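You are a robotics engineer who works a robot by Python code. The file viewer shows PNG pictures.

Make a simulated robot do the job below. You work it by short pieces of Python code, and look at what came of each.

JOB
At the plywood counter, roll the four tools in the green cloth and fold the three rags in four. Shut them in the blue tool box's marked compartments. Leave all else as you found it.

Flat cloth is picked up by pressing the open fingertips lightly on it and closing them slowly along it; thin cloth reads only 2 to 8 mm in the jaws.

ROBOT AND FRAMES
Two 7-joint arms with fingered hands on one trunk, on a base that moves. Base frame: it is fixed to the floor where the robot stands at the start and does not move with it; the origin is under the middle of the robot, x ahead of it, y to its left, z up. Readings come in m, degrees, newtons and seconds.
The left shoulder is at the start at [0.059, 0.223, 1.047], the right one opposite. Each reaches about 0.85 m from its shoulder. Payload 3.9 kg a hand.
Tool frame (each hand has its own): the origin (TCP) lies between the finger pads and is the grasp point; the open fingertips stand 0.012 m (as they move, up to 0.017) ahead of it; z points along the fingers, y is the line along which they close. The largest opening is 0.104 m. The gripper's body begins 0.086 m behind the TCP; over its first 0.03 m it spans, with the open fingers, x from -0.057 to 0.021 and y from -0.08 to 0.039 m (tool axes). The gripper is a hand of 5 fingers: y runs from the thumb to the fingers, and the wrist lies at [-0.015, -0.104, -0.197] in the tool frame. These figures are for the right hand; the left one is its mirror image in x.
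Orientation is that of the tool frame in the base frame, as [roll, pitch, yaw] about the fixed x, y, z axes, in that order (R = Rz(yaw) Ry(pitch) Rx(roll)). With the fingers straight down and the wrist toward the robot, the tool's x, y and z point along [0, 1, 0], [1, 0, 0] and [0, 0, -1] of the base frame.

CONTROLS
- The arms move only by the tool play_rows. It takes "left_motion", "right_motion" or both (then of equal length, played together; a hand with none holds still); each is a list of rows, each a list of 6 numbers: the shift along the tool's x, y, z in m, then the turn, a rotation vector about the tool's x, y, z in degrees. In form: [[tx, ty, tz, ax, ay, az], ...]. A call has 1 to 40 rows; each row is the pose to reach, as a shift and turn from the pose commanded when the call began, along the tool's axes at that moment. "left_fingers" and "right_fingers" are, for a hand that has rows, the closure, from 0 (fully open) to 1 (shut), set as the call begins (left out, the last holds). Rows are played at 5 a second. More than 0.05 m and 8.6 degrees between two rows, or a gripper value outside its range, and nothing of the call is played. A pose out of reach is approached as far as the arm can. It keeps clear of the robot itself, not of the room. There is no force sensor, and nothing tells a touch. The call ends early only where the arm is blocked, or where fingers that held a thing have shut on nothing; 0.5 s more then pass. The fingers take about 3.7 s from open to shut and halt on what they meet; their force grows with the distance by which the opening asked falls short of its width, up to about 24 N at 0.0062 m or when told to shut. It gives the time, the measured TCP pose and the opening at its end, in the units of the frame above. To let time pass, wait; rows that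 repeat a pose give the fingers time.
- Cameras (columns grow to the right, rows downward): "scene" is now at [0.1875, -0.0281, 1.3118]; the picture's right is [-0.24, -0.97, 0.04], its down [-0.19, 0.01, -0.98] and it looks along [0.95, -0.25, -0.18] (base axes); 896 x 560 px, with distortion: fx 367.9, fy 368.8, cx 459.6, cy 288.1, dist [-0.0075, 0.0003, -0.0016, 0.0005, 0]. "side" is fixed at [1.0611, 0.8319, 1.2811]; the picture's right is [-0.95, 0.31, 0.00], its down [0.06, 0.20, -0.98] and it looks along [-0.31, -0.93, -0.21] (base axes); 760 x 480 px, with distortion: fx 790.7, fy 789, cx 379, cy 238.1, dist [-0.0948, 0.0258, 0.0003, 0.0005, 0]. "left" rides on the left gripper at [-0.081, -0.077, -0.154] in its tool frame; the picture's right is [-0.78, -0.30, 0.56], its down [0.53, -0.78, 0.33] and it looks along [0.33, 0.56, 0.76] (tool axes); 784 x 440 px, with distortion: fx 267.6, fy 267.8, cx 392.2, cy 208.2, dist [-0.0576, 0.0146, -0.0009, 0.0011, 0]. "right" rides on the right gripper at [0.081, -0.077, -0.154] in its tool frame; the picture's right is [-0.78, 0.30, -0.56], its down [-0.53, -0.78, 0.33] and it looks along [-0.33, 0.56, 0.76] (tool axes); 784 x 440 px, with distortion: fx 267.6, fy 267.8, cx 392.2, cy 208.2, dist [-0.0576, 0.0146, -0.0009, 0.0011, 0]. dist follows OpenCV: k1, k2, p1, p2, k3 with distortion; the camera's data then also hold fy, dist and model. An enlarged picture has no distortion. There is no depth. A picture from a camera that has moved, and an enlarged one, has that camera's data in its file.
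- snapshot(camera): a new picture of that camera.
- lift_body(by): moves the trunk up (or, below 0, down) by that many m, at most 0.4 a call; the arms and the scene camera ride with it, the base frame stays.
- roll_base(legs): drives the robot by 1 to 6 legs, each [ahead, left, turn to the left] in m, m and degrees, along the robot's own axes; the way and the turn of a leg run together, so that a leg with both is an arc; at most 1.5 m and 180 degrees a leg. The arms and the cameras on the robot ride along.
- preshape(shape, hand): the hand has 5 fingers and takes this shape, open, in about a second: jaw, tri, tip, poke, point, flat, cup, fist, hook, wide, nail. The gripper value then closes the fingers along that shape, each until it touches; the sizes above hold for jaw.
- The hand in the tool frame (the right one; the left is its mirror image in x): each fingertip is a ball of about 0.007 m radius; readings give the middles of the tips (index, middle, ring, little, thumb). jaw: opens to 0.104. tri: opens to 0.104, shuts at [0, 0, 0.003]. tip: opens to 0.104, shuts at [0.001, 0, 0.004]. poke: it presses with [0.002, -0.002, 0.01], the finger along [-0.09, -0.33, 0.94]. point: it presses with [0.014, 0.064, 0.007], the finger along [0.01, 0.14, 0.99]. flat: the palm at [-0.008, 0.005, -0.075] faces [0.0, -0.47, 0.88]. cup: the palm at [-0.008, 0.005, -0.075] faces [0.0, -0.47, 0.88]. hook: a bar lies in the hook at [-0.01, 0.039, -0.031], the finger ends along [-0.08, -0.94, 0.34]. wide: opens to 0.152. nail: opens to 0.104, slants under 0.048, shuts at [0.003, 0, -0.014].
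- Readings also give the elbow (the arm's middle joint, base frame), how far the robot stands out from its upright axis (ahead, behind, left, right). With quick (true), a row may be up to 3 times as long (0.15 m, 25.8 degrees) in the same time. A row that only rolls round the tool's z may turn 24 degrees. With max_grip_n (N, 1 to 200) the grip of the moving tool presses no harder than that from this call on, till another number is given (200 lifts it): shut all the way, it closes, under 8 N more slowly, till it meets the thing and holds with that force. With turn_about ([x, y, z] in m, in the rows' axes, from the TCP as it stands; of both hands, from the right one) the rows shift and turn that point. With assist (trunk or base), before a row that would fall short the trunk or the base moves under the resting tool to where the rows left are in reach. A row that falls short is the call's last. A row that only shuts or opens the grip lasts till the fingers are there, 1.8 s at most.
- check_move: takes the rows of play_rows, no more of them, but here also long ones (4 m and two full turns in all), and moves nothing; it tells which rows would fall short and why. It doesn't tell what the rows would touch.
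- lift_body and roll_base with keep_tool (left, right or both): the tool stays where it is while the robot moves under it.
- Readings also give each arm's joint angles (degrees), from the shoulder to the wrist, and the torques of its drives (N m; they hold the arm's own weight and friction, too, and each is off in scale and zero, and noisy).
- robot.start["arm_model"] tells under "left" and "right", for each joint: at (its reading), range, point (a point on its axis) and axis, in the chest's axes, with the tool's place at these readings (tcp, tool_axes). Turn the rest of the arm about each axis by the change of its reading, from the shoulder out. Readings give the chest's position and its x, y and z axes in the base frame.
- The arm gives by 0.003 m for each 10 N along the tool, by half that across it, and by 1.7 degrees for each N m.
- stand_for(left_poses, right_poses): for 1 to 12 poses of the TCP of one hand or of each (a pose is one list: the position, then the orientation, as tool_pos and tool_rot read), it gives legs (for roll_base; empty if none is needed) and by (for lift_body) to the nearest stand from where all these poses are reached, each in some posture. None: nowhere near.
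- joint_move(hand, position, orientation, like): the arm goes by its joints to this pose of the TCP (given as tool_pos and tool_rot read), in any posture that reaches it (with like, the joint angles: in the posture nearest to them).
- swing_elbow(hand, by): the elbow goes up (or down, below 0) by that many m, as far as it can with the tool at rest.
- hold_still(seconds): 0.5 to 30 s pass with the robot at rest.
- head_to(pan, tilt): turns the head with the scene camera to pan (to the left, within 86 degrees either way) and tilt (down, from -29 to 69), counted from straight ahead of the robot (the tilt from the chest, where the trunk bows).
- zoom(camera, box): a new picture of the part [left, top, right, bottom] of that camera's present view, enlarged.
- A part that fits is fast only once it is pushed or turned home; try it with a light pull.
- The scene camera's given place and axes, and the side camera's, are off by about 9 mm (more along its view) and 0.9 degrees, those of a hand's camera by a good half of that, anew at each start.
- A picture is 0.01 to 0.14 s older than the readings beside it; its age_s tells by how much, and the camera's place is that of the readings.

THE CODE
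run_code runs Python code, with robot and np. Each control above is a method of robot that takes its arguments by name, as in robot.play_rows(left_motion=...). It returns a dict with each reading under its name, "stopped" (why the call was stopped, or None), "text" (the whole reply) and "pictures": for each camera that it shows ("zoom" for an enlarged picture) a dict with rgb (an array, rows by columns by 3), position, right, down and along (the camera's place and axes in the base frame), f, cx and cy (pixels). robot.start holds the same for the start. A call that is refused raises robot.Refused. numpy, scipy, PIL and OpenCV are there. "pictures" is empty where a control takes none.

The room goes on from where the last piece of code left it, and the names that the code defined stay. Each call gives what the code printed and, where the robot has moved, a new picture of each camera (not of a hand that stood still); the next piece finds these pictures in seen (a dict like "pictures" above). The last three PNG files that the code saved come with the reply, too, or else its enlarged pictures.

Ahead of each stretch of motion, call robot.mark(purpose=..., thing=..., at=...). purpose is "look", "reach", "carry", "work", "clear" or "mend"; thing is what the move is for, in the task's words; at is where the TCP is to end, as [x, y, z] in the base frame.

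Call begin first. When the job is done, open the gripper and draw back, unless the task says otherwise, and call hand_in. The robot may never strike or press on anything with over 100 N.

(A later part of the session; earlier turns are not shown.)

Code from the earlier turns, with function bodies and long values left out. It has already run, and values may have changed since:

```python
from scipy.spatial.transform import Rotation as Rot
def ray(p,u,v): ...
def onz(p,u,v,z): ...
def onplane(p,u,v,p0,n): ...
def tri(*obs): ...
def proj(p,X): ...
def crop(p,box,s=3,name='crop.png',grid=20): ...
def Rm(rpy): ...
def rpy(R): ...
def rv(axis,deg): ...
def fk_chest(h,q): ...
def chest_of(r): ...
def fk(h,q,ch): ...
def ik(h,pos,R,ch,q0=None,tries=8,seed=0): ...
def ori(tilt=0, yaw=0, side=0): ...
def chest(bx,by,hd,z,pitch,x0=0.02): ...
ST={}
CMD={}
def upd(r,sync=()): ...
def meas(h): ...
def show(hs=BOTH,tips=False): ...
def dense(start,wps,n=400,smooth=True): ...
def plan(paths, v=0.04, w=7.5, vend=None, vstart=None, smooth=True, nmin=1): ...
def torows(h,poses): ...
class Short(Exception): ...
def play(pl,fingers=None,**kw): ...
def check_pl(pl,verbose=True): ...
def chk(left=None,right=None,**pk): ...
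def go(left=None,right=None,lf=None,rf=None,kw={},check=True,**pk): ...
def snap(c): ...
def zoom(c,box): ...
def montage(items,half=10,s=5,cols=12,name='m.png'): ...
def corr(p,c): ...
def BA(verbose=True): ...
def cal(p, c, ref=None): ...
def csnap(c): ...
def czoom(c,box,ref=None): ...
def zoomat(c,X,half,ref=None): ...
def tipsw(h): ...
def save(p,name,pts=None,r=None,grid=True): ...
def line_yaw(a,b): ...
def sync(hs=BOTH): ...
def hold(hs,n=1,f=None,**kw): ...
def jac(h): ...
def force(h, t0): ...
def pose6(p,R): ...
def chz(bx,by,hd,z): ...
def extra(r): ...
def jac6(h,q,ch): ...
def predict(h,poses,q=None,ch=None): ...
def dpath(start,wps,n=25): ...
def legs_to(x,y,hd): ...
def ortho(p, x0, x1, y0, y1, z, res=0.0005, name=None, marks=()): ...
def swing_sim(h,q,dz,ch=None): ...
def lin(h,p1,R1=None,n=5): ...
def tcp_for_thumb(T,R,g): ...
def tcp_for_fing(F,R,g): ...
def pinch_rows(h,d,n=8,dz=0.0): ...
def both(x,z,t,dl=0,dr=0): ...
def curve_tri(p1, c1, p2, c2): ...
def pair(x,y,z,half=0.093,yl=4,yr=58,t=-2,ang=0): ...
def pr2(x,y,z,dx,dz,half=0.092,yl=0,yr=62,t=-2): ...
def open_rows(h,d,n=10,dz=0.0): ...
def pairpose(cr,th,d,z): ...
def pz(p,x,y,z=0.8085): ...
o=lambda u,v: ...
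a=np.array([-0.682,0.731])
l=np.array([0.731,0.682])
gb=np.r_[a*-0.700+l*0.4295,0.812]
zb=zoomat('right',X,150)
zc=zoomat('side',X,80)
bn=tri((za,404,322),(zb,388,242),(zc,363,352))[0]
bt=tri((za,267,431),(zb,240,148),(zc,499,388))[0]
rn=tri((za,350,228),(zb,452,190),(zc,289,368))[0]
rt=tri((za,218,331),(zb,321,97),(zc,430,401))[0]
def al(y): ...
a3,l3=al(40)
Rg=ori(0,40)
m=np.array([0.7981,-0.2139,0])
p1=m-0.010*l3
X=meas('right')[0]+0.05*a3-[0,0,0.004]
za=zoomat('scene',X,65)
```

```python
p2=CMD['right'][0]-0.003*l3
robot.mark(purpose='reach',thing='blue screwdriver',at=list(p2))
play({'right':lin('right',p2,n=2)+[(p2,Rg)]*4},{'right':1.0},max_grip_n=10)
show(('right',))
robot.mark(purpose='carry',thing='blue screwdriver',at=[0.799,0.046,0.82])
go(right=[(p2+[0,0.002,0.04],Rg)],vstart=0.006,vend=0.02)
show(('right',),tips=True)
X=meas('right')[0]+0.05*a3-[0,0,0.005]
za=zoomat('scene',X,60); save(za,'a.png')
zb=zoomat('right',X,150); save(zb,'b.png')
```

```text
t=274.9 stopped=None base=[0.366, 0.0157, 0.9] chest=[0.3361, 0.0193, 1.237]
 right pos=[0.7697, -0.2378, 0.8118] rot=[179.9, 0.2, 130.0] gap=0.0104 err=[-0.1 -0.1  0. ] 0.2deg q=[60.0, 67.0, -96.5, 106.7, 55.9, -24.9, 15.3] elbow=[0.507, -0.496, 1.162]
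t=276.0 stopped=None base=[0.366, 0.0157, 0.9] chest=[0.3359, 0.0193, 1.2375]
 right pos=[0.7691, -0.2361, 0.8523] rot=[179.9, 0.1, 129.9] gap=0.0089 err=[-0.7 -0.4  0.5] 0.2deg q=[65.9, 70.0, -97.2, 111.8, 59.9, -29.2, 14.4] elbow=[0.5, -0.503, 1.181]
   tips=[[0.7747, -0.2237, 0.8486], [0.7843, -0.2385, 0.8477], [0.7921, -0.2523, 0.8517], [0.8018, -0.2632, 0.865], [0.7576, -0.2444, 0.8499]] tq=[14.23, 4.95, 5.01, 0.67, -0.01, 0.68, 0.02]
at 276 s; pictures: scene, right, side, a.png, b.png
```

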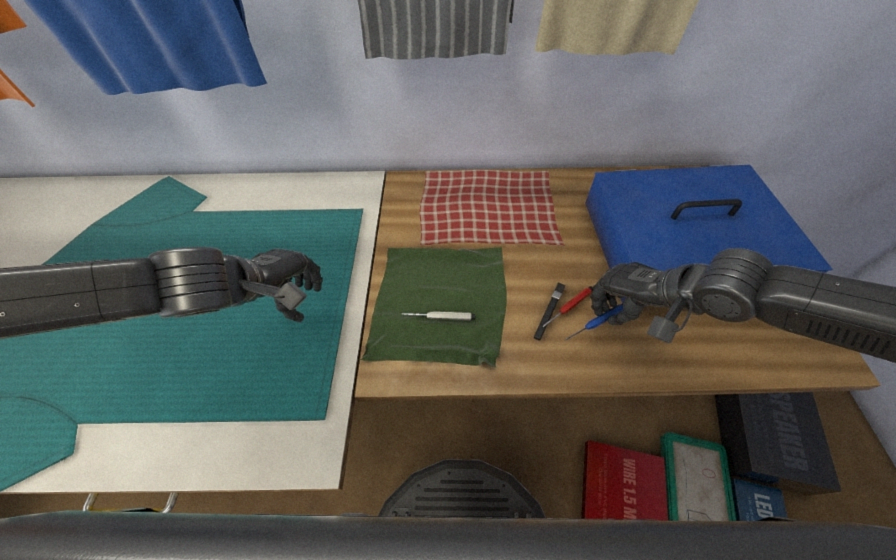

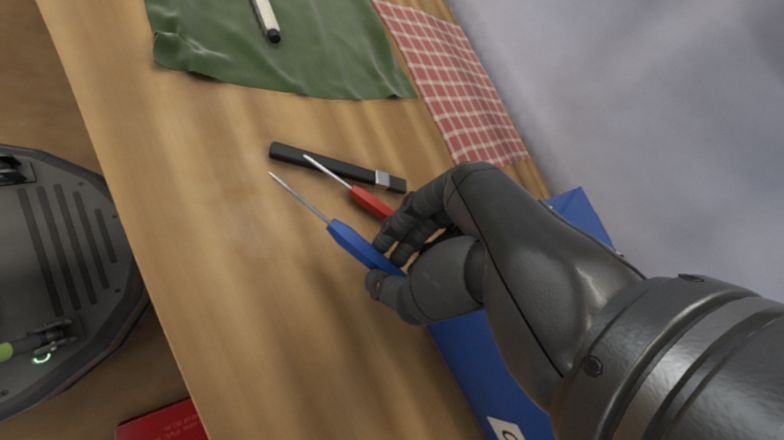

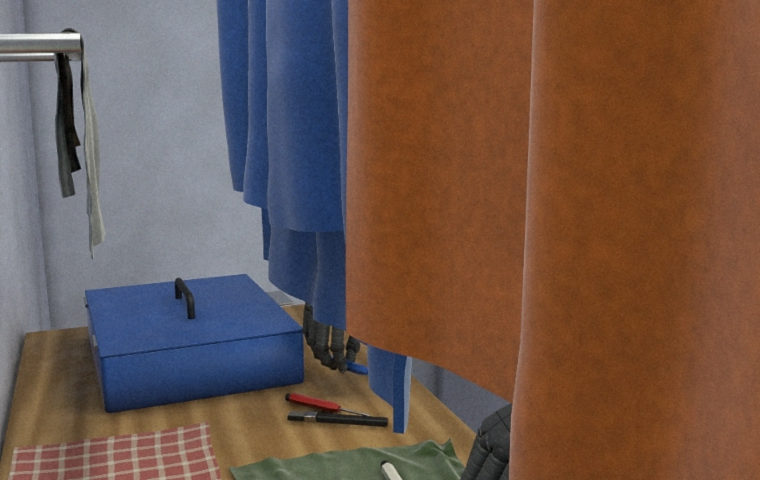

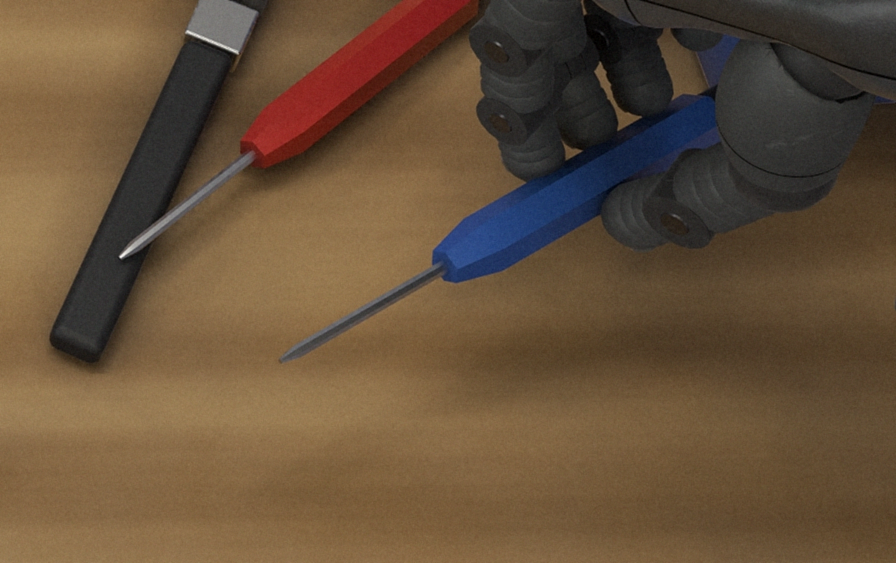

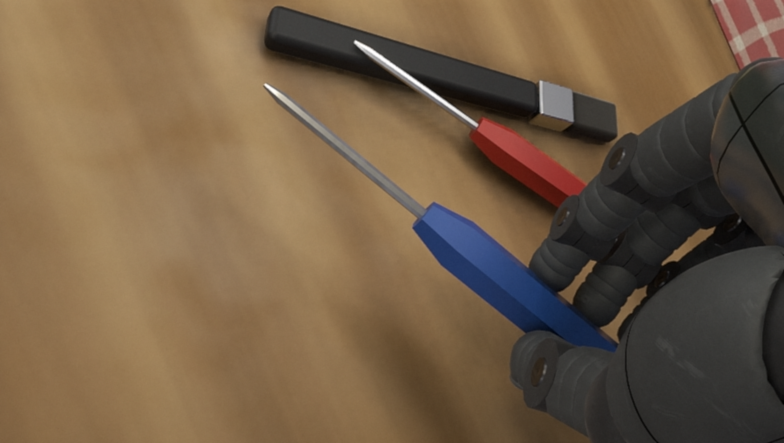

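```python
bn=tri((za,441,268),(zb,422,213)); bt=tri((za,281,361),(zb,265,86)); print(bn,bt); bn=bn[0]; bt=bt[0]
p,R=meas('right'); nT=R.T@(bn-p); tT=R.T@(bt-p); print(nT,tT)
def place_pose(nT,tT,neckW,yaw,tilt,pitch=0.0):
    u=(tT-nT)/np.linalg.norm(tT-nT); R_=ori(tilt,yaw); uw=R_@u
    tgt=al(yaw)[0]*np.cos(np.radians(pitch))+np.array([0,0,np.sin(np.radians(pitch))])
    ax=np.cross(uw,tgt); Rc=Rot.from_rotvec(ax/np.linalg.norm(ax)*np.arcsin(np.linalg.norm(ax))).as_matrix()
    R_=Rc@R_; return np.array(neckW)-R_@nT,R_
P1,R1=place_pose(nT,tT,[0.8005,0.092,0.8145],-1.3,22)
print(P1,rpy(R1)); print(np.round(np.array(ST['right_fingertips'])@R1.T+P1,4))
for o in predict('right',dpath(CMD['right'],[(np.array([0.79,-0.10,0.875]),ori(10,22)),(P1+[0.002,-0.008,0.03],R1),(P1,R1)]))[::6]: print(np.round(o[0]),np.round(o[1],3),round(o[3],4))
```

```text
(array([ 0.743 , -0.1972,  0.846 ]), [0.0002, 0.0002]) (array([ 0.7169, -0.1554,  0.8471]), [0.0001, 0.0001])
[0.0466 0.0049 0.0062] [0.0954 0.0117 0.005 ]
[0.8037 0.0452 0.8207] [-158.1162   -1.681    96.6098]
[[0.8129 0.0525 0.8129]
 [0.8126 0.0348 0.8124]
 [0.8133 0.0191 0.8166]
 [0.8203 0.0048 0.8283]
 [0.7897 0.0445 0.8238]]
[ 66.  70. -97. 111.  61. -29.  13.] [ 0.5   -0.5    1.182] 0.0
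[ 67.  57. -92. 114.  48. -50.  41.] [ 0.56  -0.463  1.159] 0.0
[ 68.  41. -90. 109.  48. -66.  57.] [ 0.623 -0.396  1.139] 0.0
[ 68.  23. -89.  95.  52. -74.  65.] [ 0.666 -0.306  1.122] 0.0
[ 65.  13. -90.  82.  52. -73.  68.] [ 0.67  -0.254  1.098] 0.0
at 276 s; pictures: none, as the robot has not moved
```

```python
P1=P1+[0.0005,0,0.0008]
robot.mark(purpose='carry',thing='blue screwdriver',at=list(P1))
go(right=[(np.array([0.79,-0.10,0.875]),ori(10,22)),(P1+[0.004,-0.006,0.028],R1),(P1,R1)],vend=0.004,vstart=0.025)
show(('right',))
robot.mark(purpose='clear',thing='blue screwdriver',at=list(P1+[0,0,0.04]))
hold('right',1,0.76)
go(right=[(P1+[0.008,-0.003,0.04],R1)],vstart=0.008,vend=0.02)
show(('right',))
zb=zoomat('right',np.array([0.79,0.07,0.81]),150); save(zb,'b.png')
```

```text
t=279.1 stopped=None base=[0.366, 0.0157, 0.9] chest=[0.3369, 0.0212, 1.2379]
 right pos=[0.8044, 0.0458, 0.8217] rot=[-158.0, -1.6, 96.7] gap=0.01 err=[0.2 0.6 0.2] 0.2deg q=[65.0, 13.4, -90.1, 82.2, 52.6, -73.4, 68.0] elbow=[0.671, -0.256, 1.099]
t=281.3 stopped=None base=[0.366, 0.0157, 0.9] chest=[0.337, 0.0212, 1.2379]
 right pos=[0.812, 0.0417, 0.8618] rot=[-158.0, -1.6, 96.7] gap=0.0233 err=[-0.2 -0.5  0.3] 0.2deg q=[68.1, 14.6, -87.4, 85.1, 55.5, -77.5, 67.2] elbow=[0.678, -0.263, 1.117]
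at 281 s; pictures: scene, right, side, b.png
```

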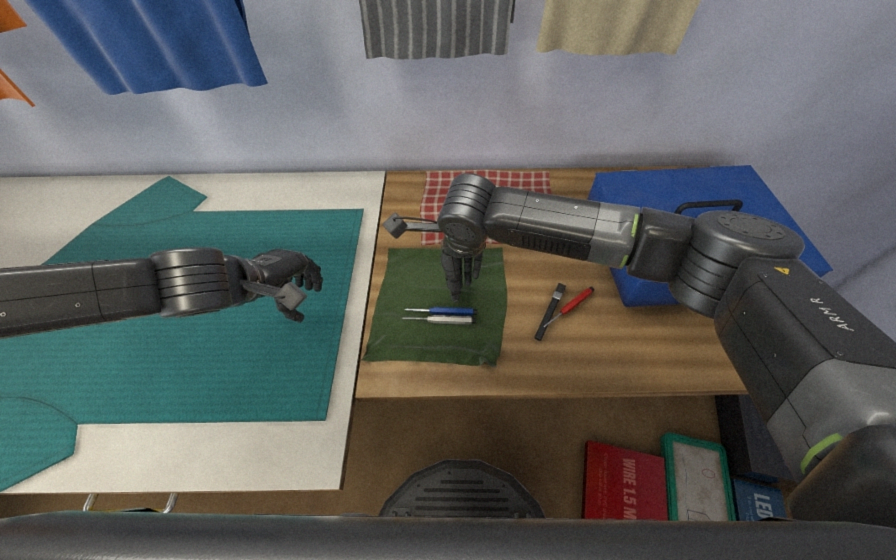

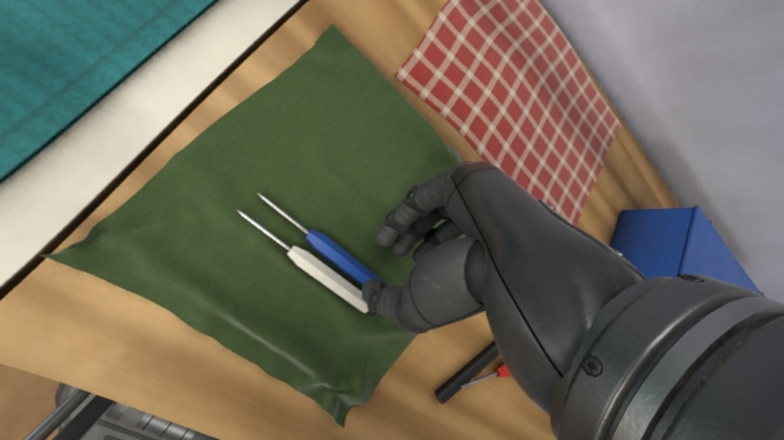

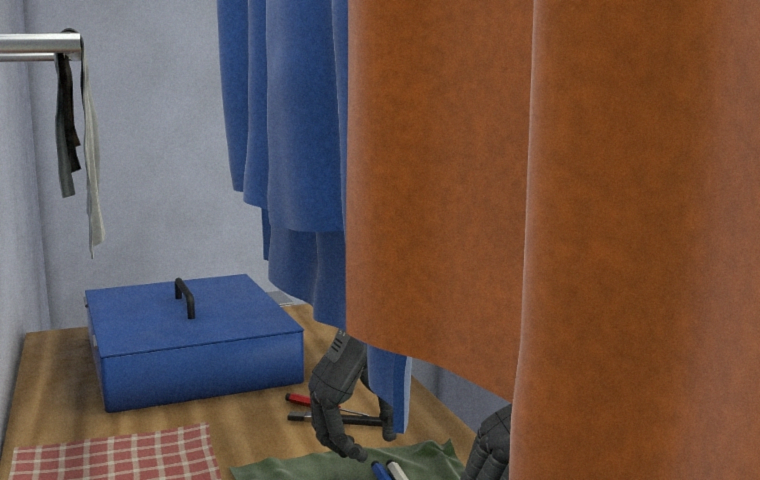

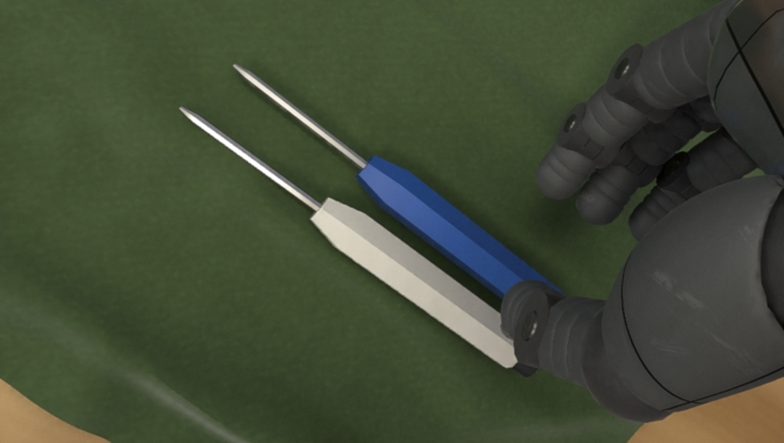

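```python
zt=zoomat('scene',np.array([0.79,0.07,0.80]),70); ortho(zt,0.72,0.86,-0.03,0.17,0.811,0.00025,'a.png')
za=zoomat('scene',np.array([0.80,-0.18,0.81]),60); ortho(za,0.72,0.89,-0.27,-0.10,0.8085,0.0002,'o.png')
```

```text
at 281 s; pictures: a.png, o.png
```

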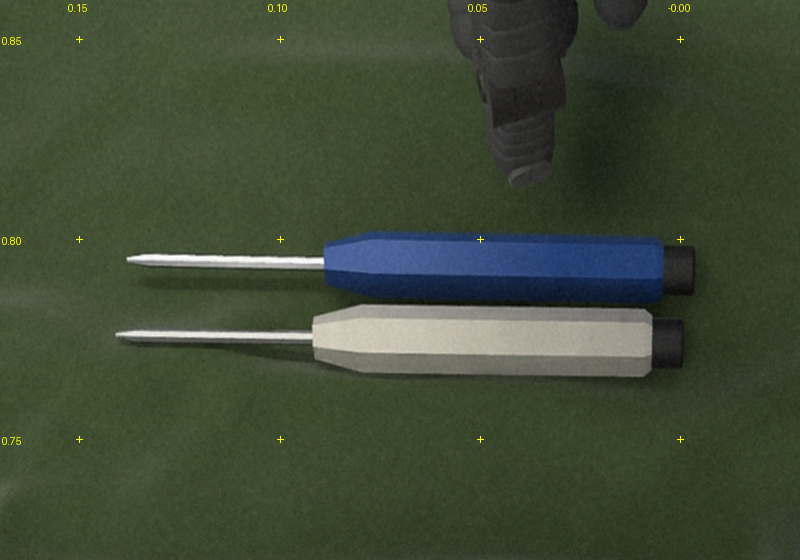

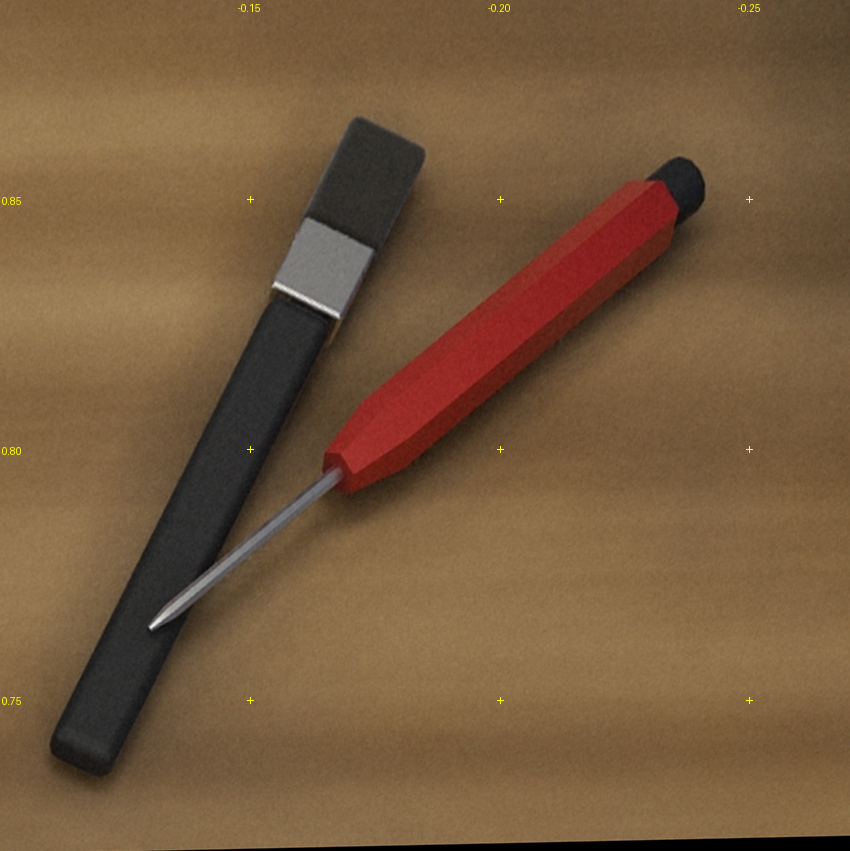

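```python
a3,l3=al(40.5); Rg=ori(0,40.5); g=np.array([0.8244,-0.203,0.8118])-0.002*l3
robot.mark(purpose='reach',thing='red screwdriver',at=list(g))
go(right=[(np.array([0.815,-0.09,0.878]),ori(8,26)),(g+[-0.001,0.003,0.038],Rg),(g,Rg)],rf=0.70,vstart=0.025,vend=0.005)
show(('right',))
assert meas('right')[0][2]<0.8132
p2=g+0.002*l3
play({'right':lin('right',p2,n=2)+[(p2,Rg)]*4},{'right':1.0},max_grip_n=10)
robot.mark(purpose='carry',thing='red screwdriver',at=[0.814,0.046,0.82])
go(right=[(p2+[0,0.002,0.04],Rg)],vstart=0.006,vend=0.02)
show(('right',),tips=True)
X=meas('right')[0]+0.05*a3-[0,0,0.005]
za=zoomat('scene',X,60); save(za,'a.png')
zb=zoomat('right',X,150); save(zb,'b.png')
```

```text
t=283.8 stopped=None base=[0.366, 0.0157, 0.9] chest=[0.3365, 0.0194, 1.2361]
 right pos=[0.8221, -0.2053, 0.8125] rot=[179.9, 0.1, 130.5] gap=0.0296 err=[-0.8 -1.   0.7] 0.1deg q=[62.6, 57.7, -94.7, 98.1, 62.1, -28.1, 11.3] elbow=[0.551, -0.467, 1.145]
t=287.8 stopped=None base=[0.366, 0.0157, 0.9] chest=[0.3363, 0.0195, 1.2361]
 right pos=[0.8238, -0.2016, 0.8526] rot=[179.9, 0.2, 130.5] gap=0.0092 err=[-0.6 -0.6  0.8] 0.2deg q=[66.1, 59.8, -92.8, 102.7, 64.3, -33.2, 11.6] elbow=[0.547, -0.474, 1.161]
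   tips=[[0.8296, -0.1877, 0.8484], [0.8397, -0.203, 0.8484], [0.8483, -0.2164, 0.8523], [0.857, -0.229, 0.8644], [0.8137, -0.2097, 0.8497]] tq=[17.49, 4.09, 5.35, 0.3, -0.02, 0.66, 0.04]
at 288 s; pictures: scene, right, side, a.png, b.png
```

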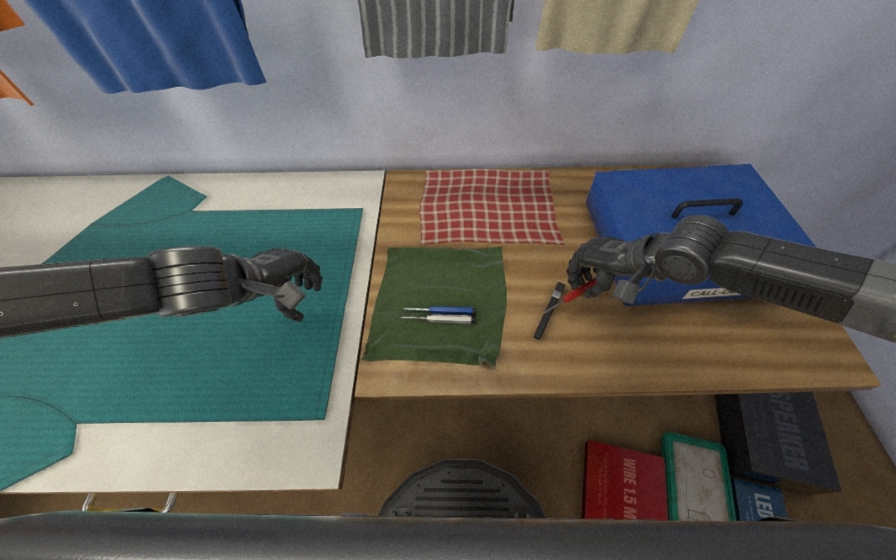

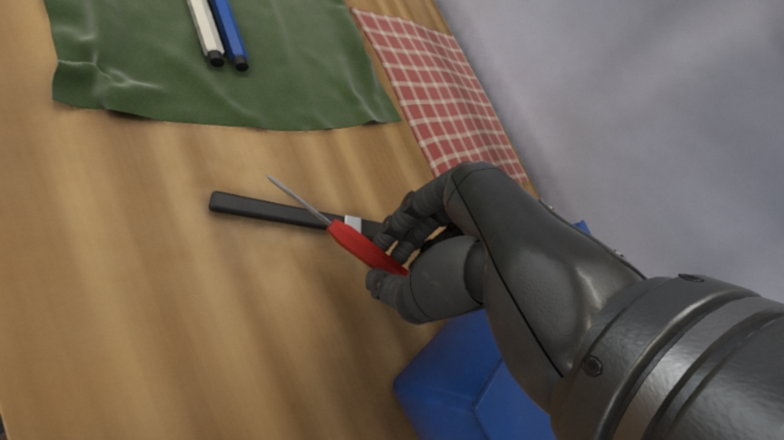

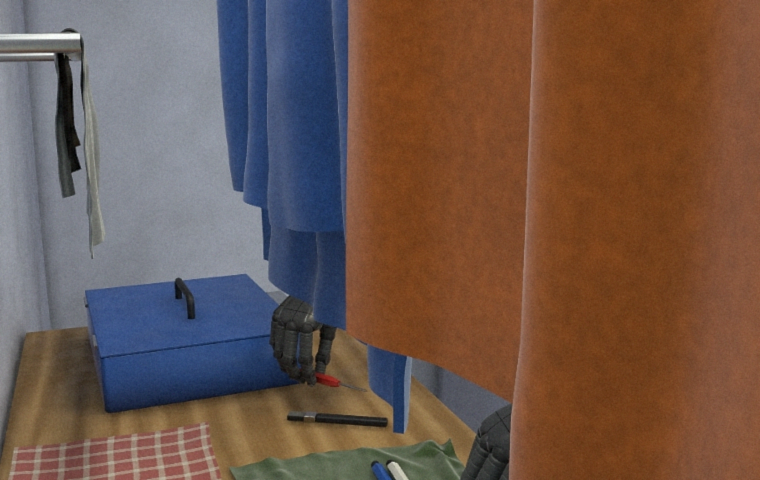

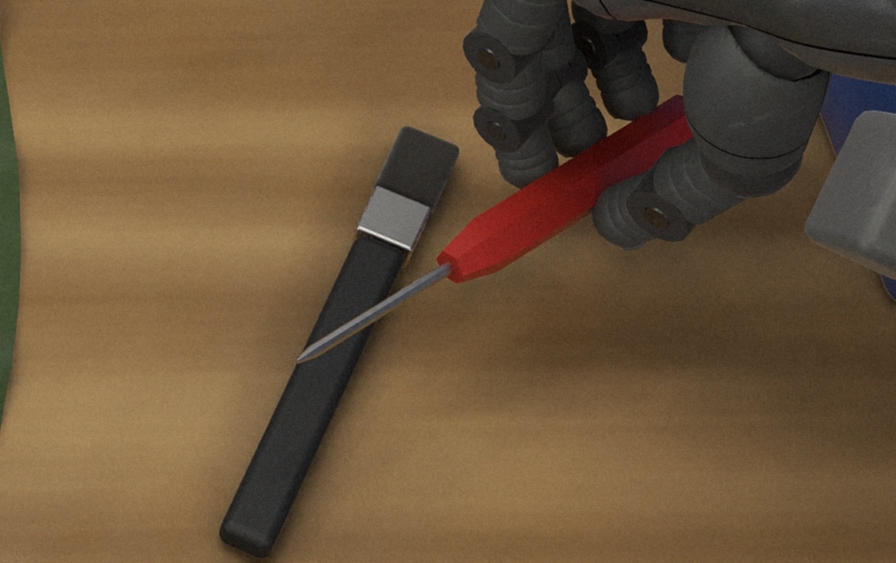

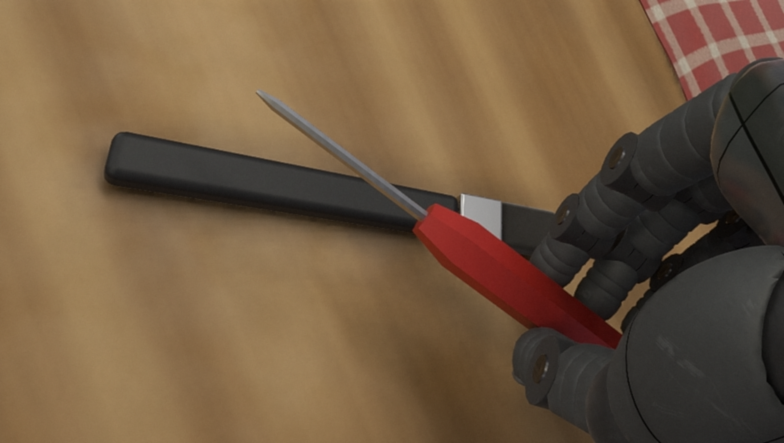

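```python
bn=tri((za,448,269),(zb,422,215)); bt=tri((za,298,361),(zb,258,92)); bn=bn[0]; bt=bt[0]
p,R=meas('right'); nT=R.T@(bn-p); tT=R.T@(bt-p); print(nT,tT)
P1,R1=place_pose(nT,tT,[0.8150,0.091,0.8148],-1.0,18)
print(P1,rpy(R1)); print(np.round(np.array(ST['right_fingertips'])@R1.T+P1,4))
robot.mark(purpose='carry',thing='red screwdriver',at=list(P1))
go(right=[(np.array([0.825,-0.085,0.872]),ori(9,22)),(P1+[0.004,-0.006,0.028],R1),(P1,R1)],vend=0.004,vstart=0.025)
robot.mark(purpose='clear',thing='red screwdriver',at=list(P1+[0,0,0.04]))
hold('right',1,0.77)
go(right=[(P1+[0.006,-0.003,0.035],R1)],vstart=0.008,vend=0.02)
show(('right',))
zt=zoomat('scene',np.array([0.79,0.07,0.80]),70); ortho(zt,0.72,0.86,-0.03,0.17,0.811,0.00025,'a.png')
za=zoomat('scene',np.array([0.80,-0.16,0.81]),60); ortho(za,0.72,0.89,-0.24,-0.08,0.809,0.0002,'o.png')
```

```text
[0.047  0.0031 0.0033] [0.0955 0.008  0.0022]
[0.8171 0.044  0.8185] [-162.0241   -0.4687   94.8837]
[[0.8279 0.0518 0.8104]
 [0.8274 0.0335 0.8109]
 [0.8278 0.0176 0.8151]
 [0.8314 0.0026 0.8269]
 [0.804  0.0433 0.8197]]
t=293.1 stopped=None base=[0.366, 0.0157, 0.9] chest=[0.337, 0.0212, 1.2366]
 right pos=[0.8232, 0.0407, 0.8547] rot=[-161.9, -0.2, 94.9] gap=0.0226 err=[ 0.1 -0.3  1.2] 0.3deg q=[67.4, 14.2, -88.0, 85.2, 50.3, -77.3, 70.2] elbow=[0.676, -0.261, 1.112]
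at 293 s; pictures: scene, right, side, a.png, o.png
```

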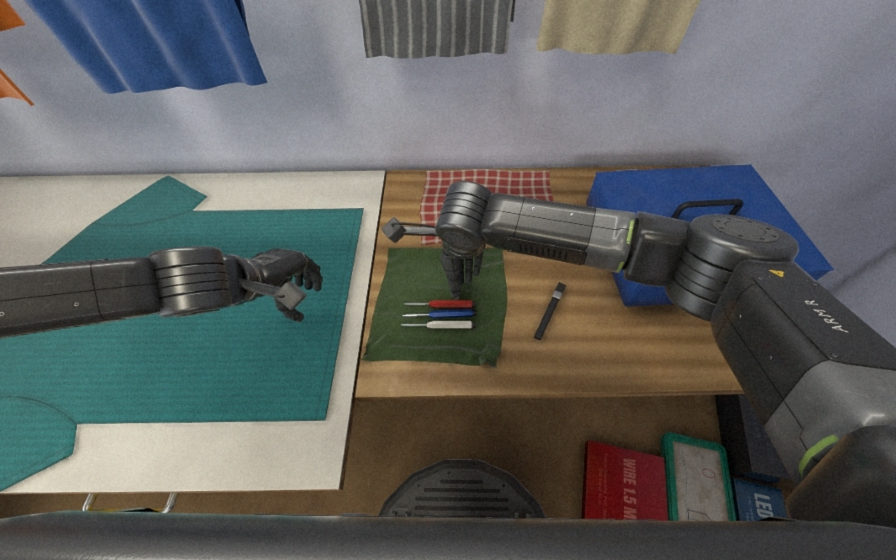

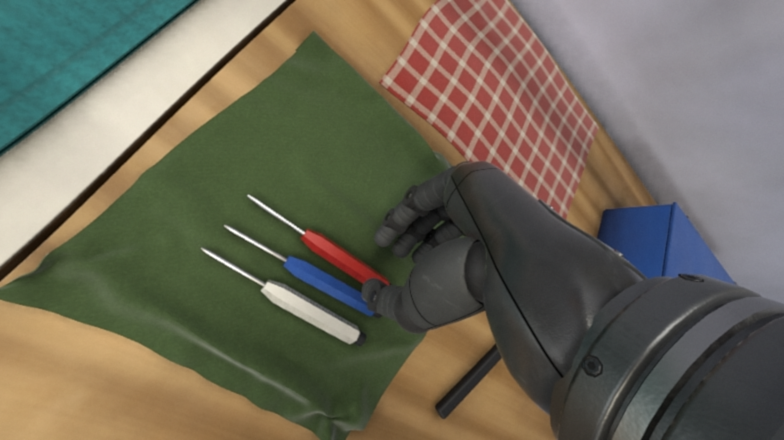

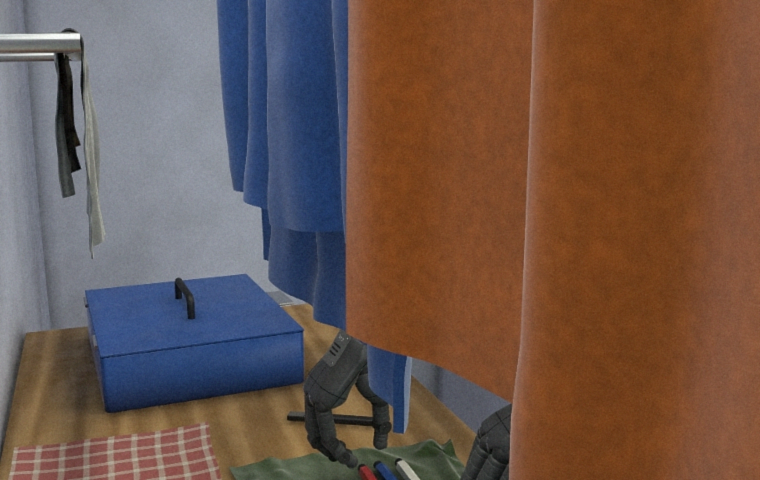

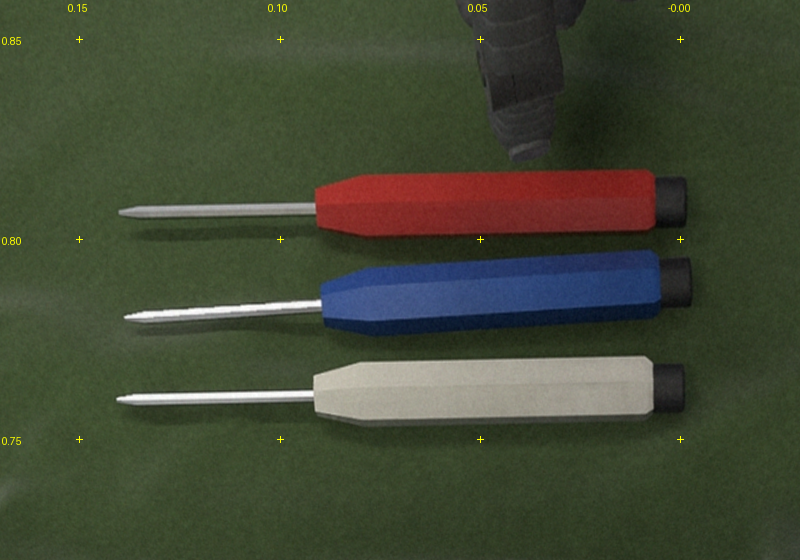

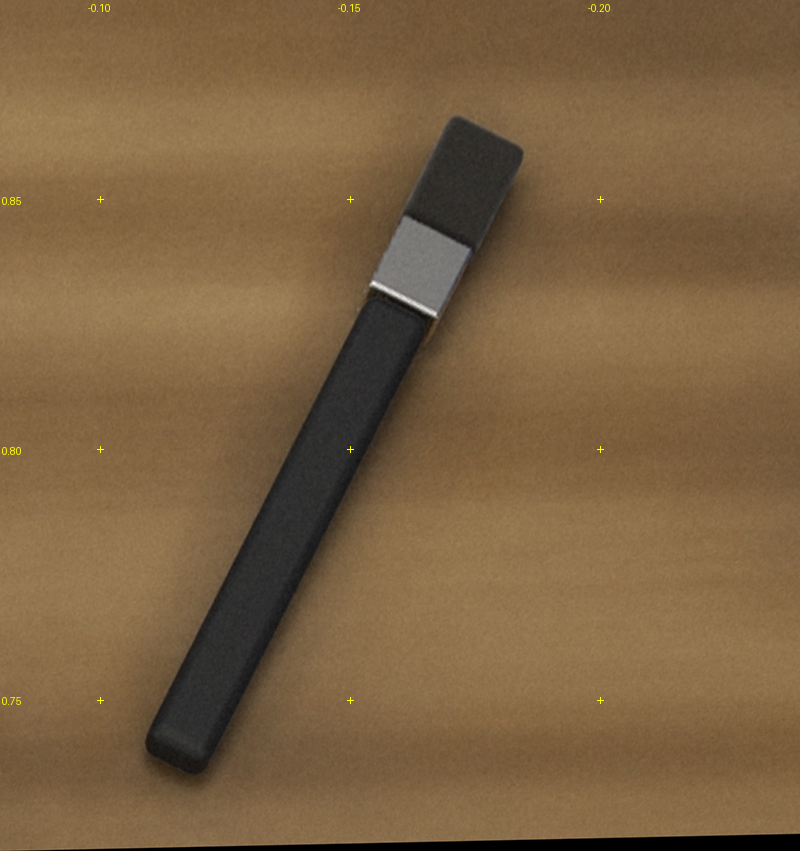

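```python
Rg=ori(0,1.0); g=np.array([0.7905,0.050,0.8168])
robot.mark(purpose='work',thing='screwdrivers on the green cloth',at=[0.804,0.05,0.817])
play({'right':lin('right',g+[0.003,0,0.028],Rg,n=10)},{'right':0.185})
show(('right',))
go(right=[(g,Rg)],vstart=0.008,vend=0.005)
show(('right',),tips=True)
play({'right':lin('right',g+[0.0135,0,0],n=6)+[(g+[0.0135,0,0],Rg)]*2},{'right':0.50},max_grip_n=8)
show(('right',),tips=True)
zb=zoomat('right',np.array([0.80,0.07,0.81]),170); save(zb,'b.png')
```

```text
t=296.1 stopped=None base=[0.366, 0.0157, 0.9] chest=[0.3367, 0.0212, 1.2378]
 right pos=[0.7941, 0.0498, 0.8453] rot=[-179.8, 0.0, 90.9] gap=0.0869 err=[ 0.6 -0.2  0.5] 0.2deg q=[63.2, 15.3, -95.2, 100.1, 24.7, -82.9, 92.3] elbow=[0.664, -0.267, 1.09]
t=297.1 stopped=None base=[0.366, 0.0157, 0.9] chest=[0.3366, 0.0212, 1.2378]
 right pos=[0.7906, 0.0502, 0.817] rot=[-179.8, 0.0, 91.0] gap=0.0869 err=[0.1 0.2 0.2] 0.2deg q=[60.3, 14.7, -96.6, 97.3, 21.6, -80.4, 93.0] elbow=[0.657, -0.264, 1.075]
   tips=[[0.8396, 0.0573, 0.8131], [0.8394, 0.0401, 0.8121], [0.8408, 0.0232, 0.815], [0.842, 0.0086, 0.8321], [0.7396, 0.0486, 0.8137]] tq=[19.35, -1.8, 4.72, 1.34, -0.87, 0.07, 0.11]
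t=298.8 stopped=None base=[0.366, 0.0157, 0.9] chest=[0.3367, 0.0213, 1.2378]
 right pos=[0.8044, 0.0495, 0.8172] rot=[-179.8, 0.0, 91.0] gap=0.0522 err=[ 0.4 -0.5  0.4] 0.2deg q=[60.8, 14.5, -95.8, 94.9, 22.4, -78.7, 91.4] elbow=[0.658, -0.263, 1.077]
   tips=[[0.8379, 0.0562, 0.8132], [0.8383, 0.0388, 0.8135], [0.8386, 0.0226, 0.8175], [0.8414, 0.0079, 0.8288], [0.7709, 0.0478, 0.8142]] tq=[19.97, -1.65, 4.94, 1.32, -0.89, 0.08, 0.11]
at 299 s; pictures: scene, right, side, b.png
```

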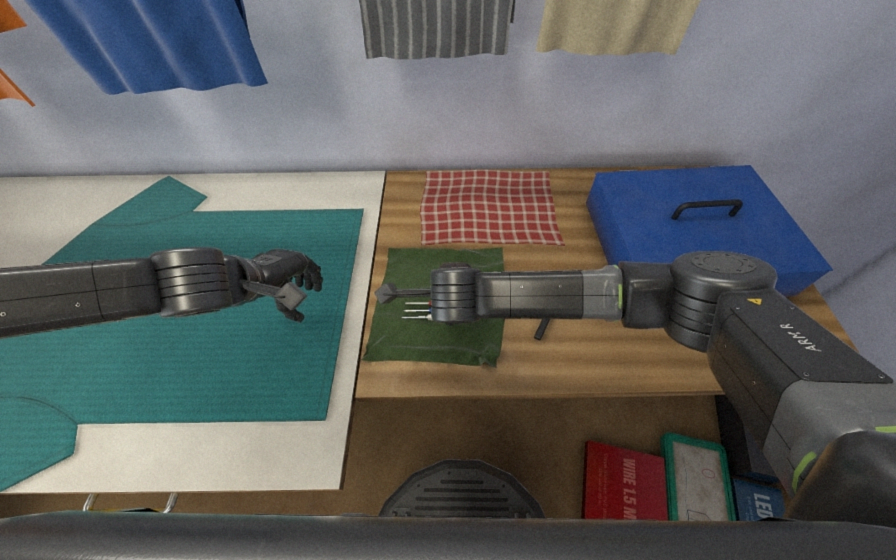

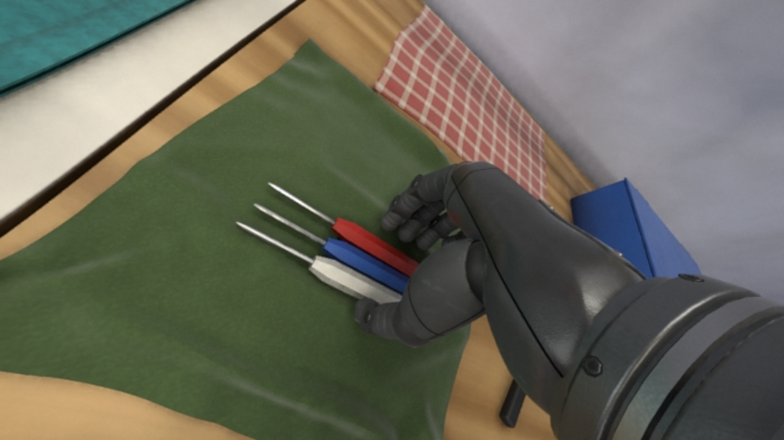

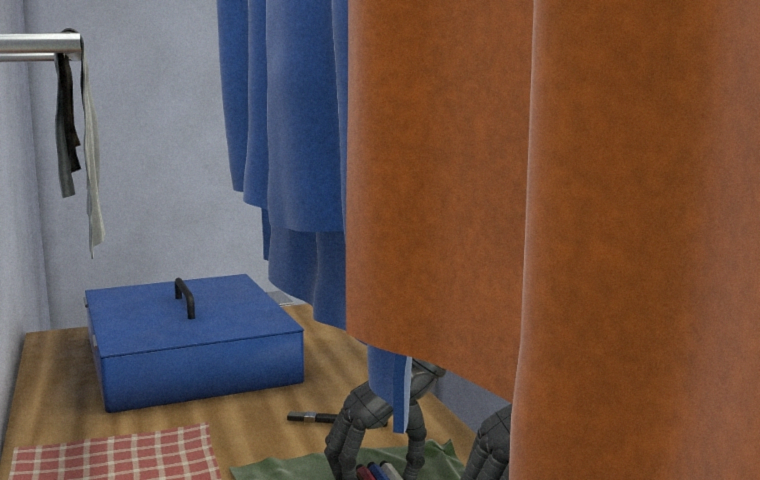

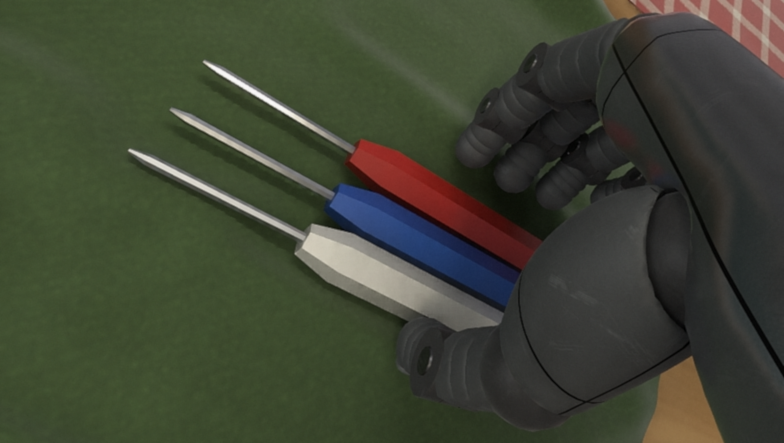

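```python
p=CMD['right'][0]
play({'right':lin('right',p+[0.003,0,0],n=1)})
robot.mark(purpose='reach',thing='brush',at=[0.809,-0.151,0.811])
play({'right':lin('right',p+[0.001,0,0.014],n=2)+[(p+[0.001,-0.002,0.03],Rg)]},{'right':0.46})
a3,l3=al(63); Rb=ori(0,63); g=np.array([0.8093,-0.1508,0.8110])
go(right=[(np.array([0.806,-0.05,0.872]),ori(0,30)),(g+[0,0.004,0.036],ori(0,61)),(g,Rb)],rf=0.68,vstart=0.02,vend=0.005)
show(('right',),tips=True)
assert meas('right')[0][2]<0.8125
hold('right',1,1.0,max_grip_n=8); hold('right',1)
show(('right',))
robot.mark(purpose='carry',thing='brush',at=[0.795,0.05,0.83])
go(right=[(g+[0,0.002,0.035],Rb)],vstart=0.006,vend=0.02)
show(('right',),tips=True)
X=meas('right')[0]+0.02*a3-[0,0,0.005]
za=zoomat('scene',X,70); save(za,'a.png')
zb=zoomat('right',X+0.02*a3,150); save(zb,'b.png')
zt=zoomat('scene',np.array([0.79,0.07,0.80]),70); ortho(zt,0.72,0.86,-0.03,0.17,0.811,0.00025,'o.png')
```

```text
t=303.4 stopped=None base=[0.366, 0.0157, 0.9] chest=[0.3367, 0.0197, 1.2369]
 right pos=[0.8093, -0.1511, 0.8116] rot=[179.9, 0.0, 152.8] gap=0.0348 err=[ 0.  -0.3  0.6] 0.2deg q=[78.5, 48.7, -116.0, 94.1, 97.0, -20.7, -27.0] elbow=[0.604, -0.435, 1.181]
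   tips=[[0.8149, -0.1271, 0.8076], [0.8296, -0.136, 0.8078], [0.8456, -0.1431, 0.8109], [0.8586, -0.1473, 0.8237], [0.7986, -0.1722, 0.8087]] tq=[19.73, 2.12, 4.88, -0.06, 0.07, 0.59, 0.1]
t=306.0 stopped=None base=[0.366, 0.0157, 0.9] chest=[0.3365, 0.0199, 1.2369]
 right pos=[0.8092, -0.1503, 0.8122] rot=[179.9, 0.0, 152.8] gap=0.0059 err=[-0.1  0.5  1.2] 0.2deg q=[78.6, 48.7, -116.1, 94.2, 96.8, -20.6, -26.7] elbow=[0.605, -0.434, 1.182]
t=307.0 stopped=None base=[0.366, 0.0157, 0.9] chest=[0.3365, 0.0198, 1.2369]
 right pos=[0.8091, -0.149, 0.8468] rot=[179.9, 0.0, 152.8] gap=0.0059 err=[-0.2 -0.2  0.8] 0.2deg q=[82.8, 50.8, -115.4, 98.5, 94.9, -24.1, -22.7] elbow=[0.599, -0.443, 1.199]
   tips=[[0.8069, -0.1371, 0.8414], [0.8231, -0.148, 0.8429], [0.8366, -0.1555, 0.8459], [0.8481, -0.1643, 0.8589], [0.8006, -0.1629, 0.844]] tq=[19.29, 1.25, 5.3, -0.24, 0.21, 0.59, 0.02]
at 307 s; pictures: scene, right, side, a.png, b.png, o.png
```

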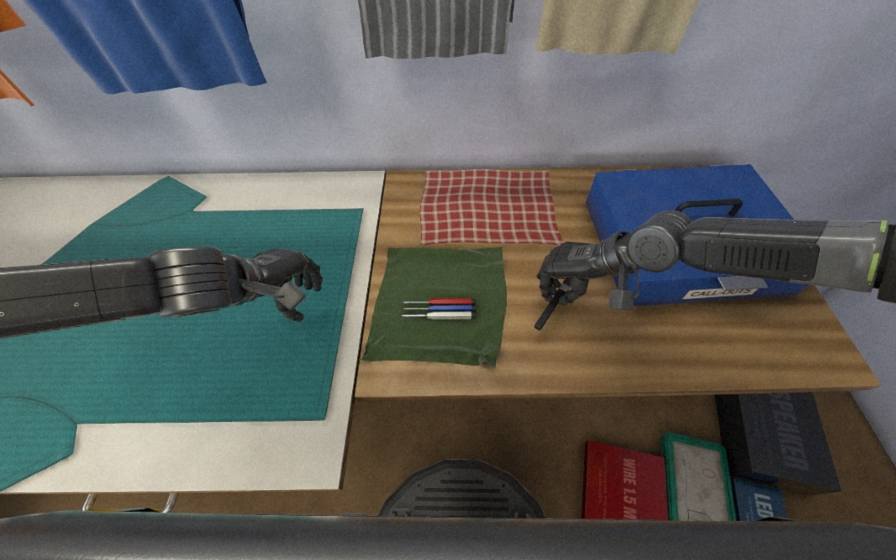

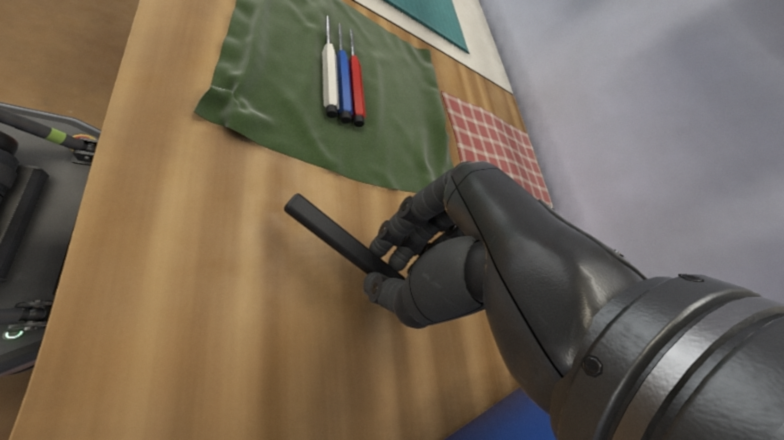

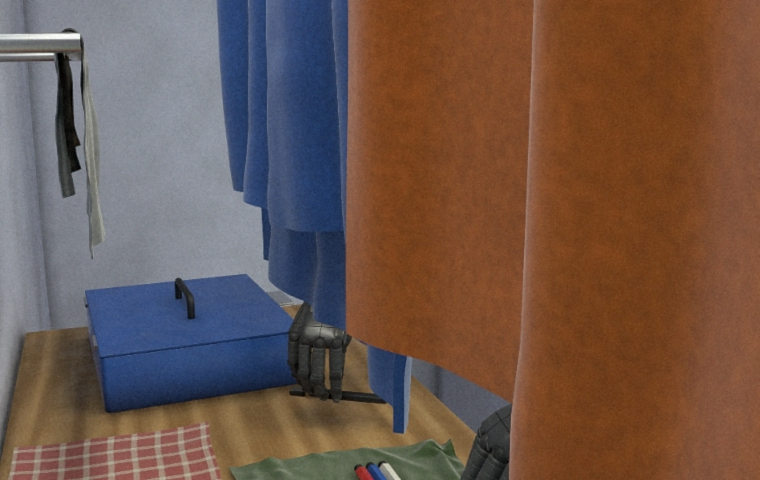

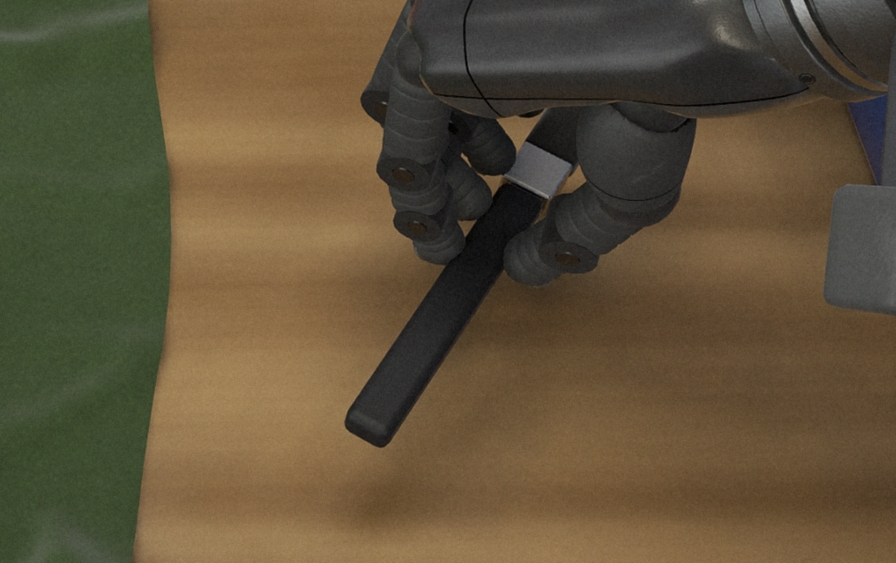

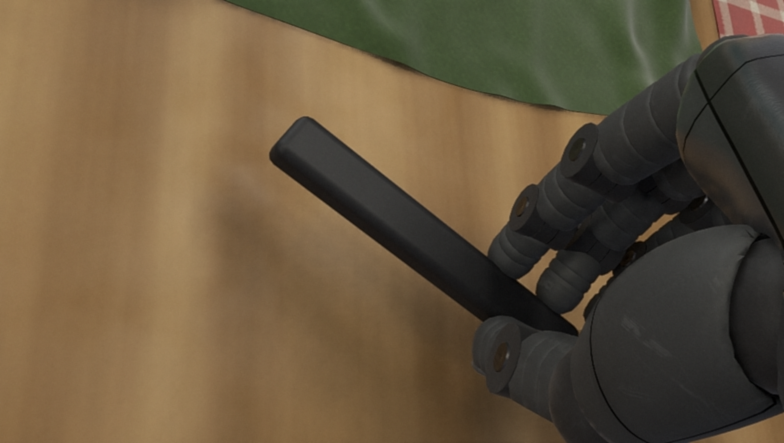

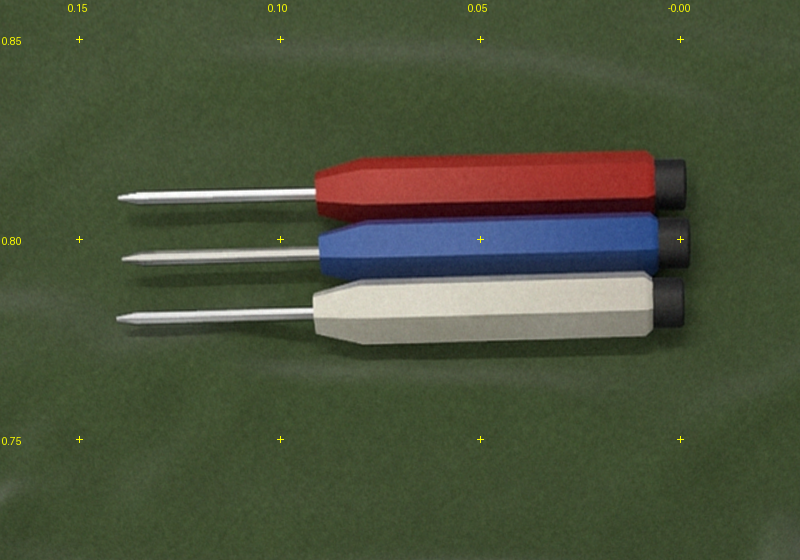

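```python
e=tri((za,367,428),(zb,288,138)); print(e); e=e[0]
f_=onz(za,540,172,e[2]+0.0025); p,R=meas('right'); f_[2]=e[2]
nT=R.T@(f_-p); tT=R.T@(e-p); print(nT,tT,np.linalg.norm(e-f_))
L_=np.linalg.norm(e-f_)
P1,R1=place_pose(nT,tT,[0.7978,0.131-L_,0.8262],1.4,1)
print(P1,rpy(R1)); print(np.round(np.array(ST['right_fingertips'])@R1.T+P1,4))
```

```text
(array([ 0.7445, -0.1115,  0.8402]), [0.0, 0.0])
[-0.0292 -0.0097  0.0066] [0.0746 0.0038 0.0066] 0.10468032793242042
[0.803  0.0567 0.8327] [-179.0091   -0.1413   98.7779]
[[0.8113 0.0654 0.8272]
 [0.812  0.0459 0.8287]
 [0.8139 0.0306 0.8316]
 [0.8137 0.0161 0.8447]
 [0.7868 0.0554 0.8302]]
at 307 s; pictures: none, as the robot has not moved
```

```python
P1=P1+[-0.0005,0,-0.0018]
robot.mark(purpose='carry',thing='brush',at=list(P1))
go(right=[(np.array([0.805,-0.05,0.872]),ori(0,35)),(P1+[0,-0.005,0.025],R1),(P1,R1)],vend=0.004,vstart=0.025)
show(('right',))
robot.mark(purpose='clear',thing='brush',at=list(P1+[0,0,0.04]))
hold('right',1,0.76)
go(right=[(P1+[-0.003,-0.01,0.035],R1)],vstart=0.008,vend=0.02)
show(('right',))
zb=zoomat('right',np.array([0.80,0.07,0.81]),170); save(zb,'b.png')
```

```text
t=310.3 stopped=None base=[0.366, 0.0157, 0.9] chest=[0.3367, 0.0212, 1.2377]
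 right pos=[0.803, 0.0564, 0.8316] rot=[-178.9, -0.2, 98.9] gap=0.0063 err=[ 0.5 -0.3  0.7] 0.2deg q=[64.3, 15.9, -97.2, 96.9, 26.3, -73.8, 85.7] elbow=[0.666, -0.27, 1.095]
t=312.9 stopped=None base=[0.366, 0.0157, 0.9] chest=[0.3368, 0.0212, 1.2371]
 right pos=[0.7999, 0.0461, 0.867] rot=[-178.9, -0.2, 98.9] gap=0.0237 err=[ 0.4 -0.6  1.1] 0.2deg q=[67.7, 18.5, -95.6, 102.8, 29.8, -77.4, 85.3] elbow=[0.671, -0.284, 1.113]
at 313 s; pictures: scene, right, side, b.png
```

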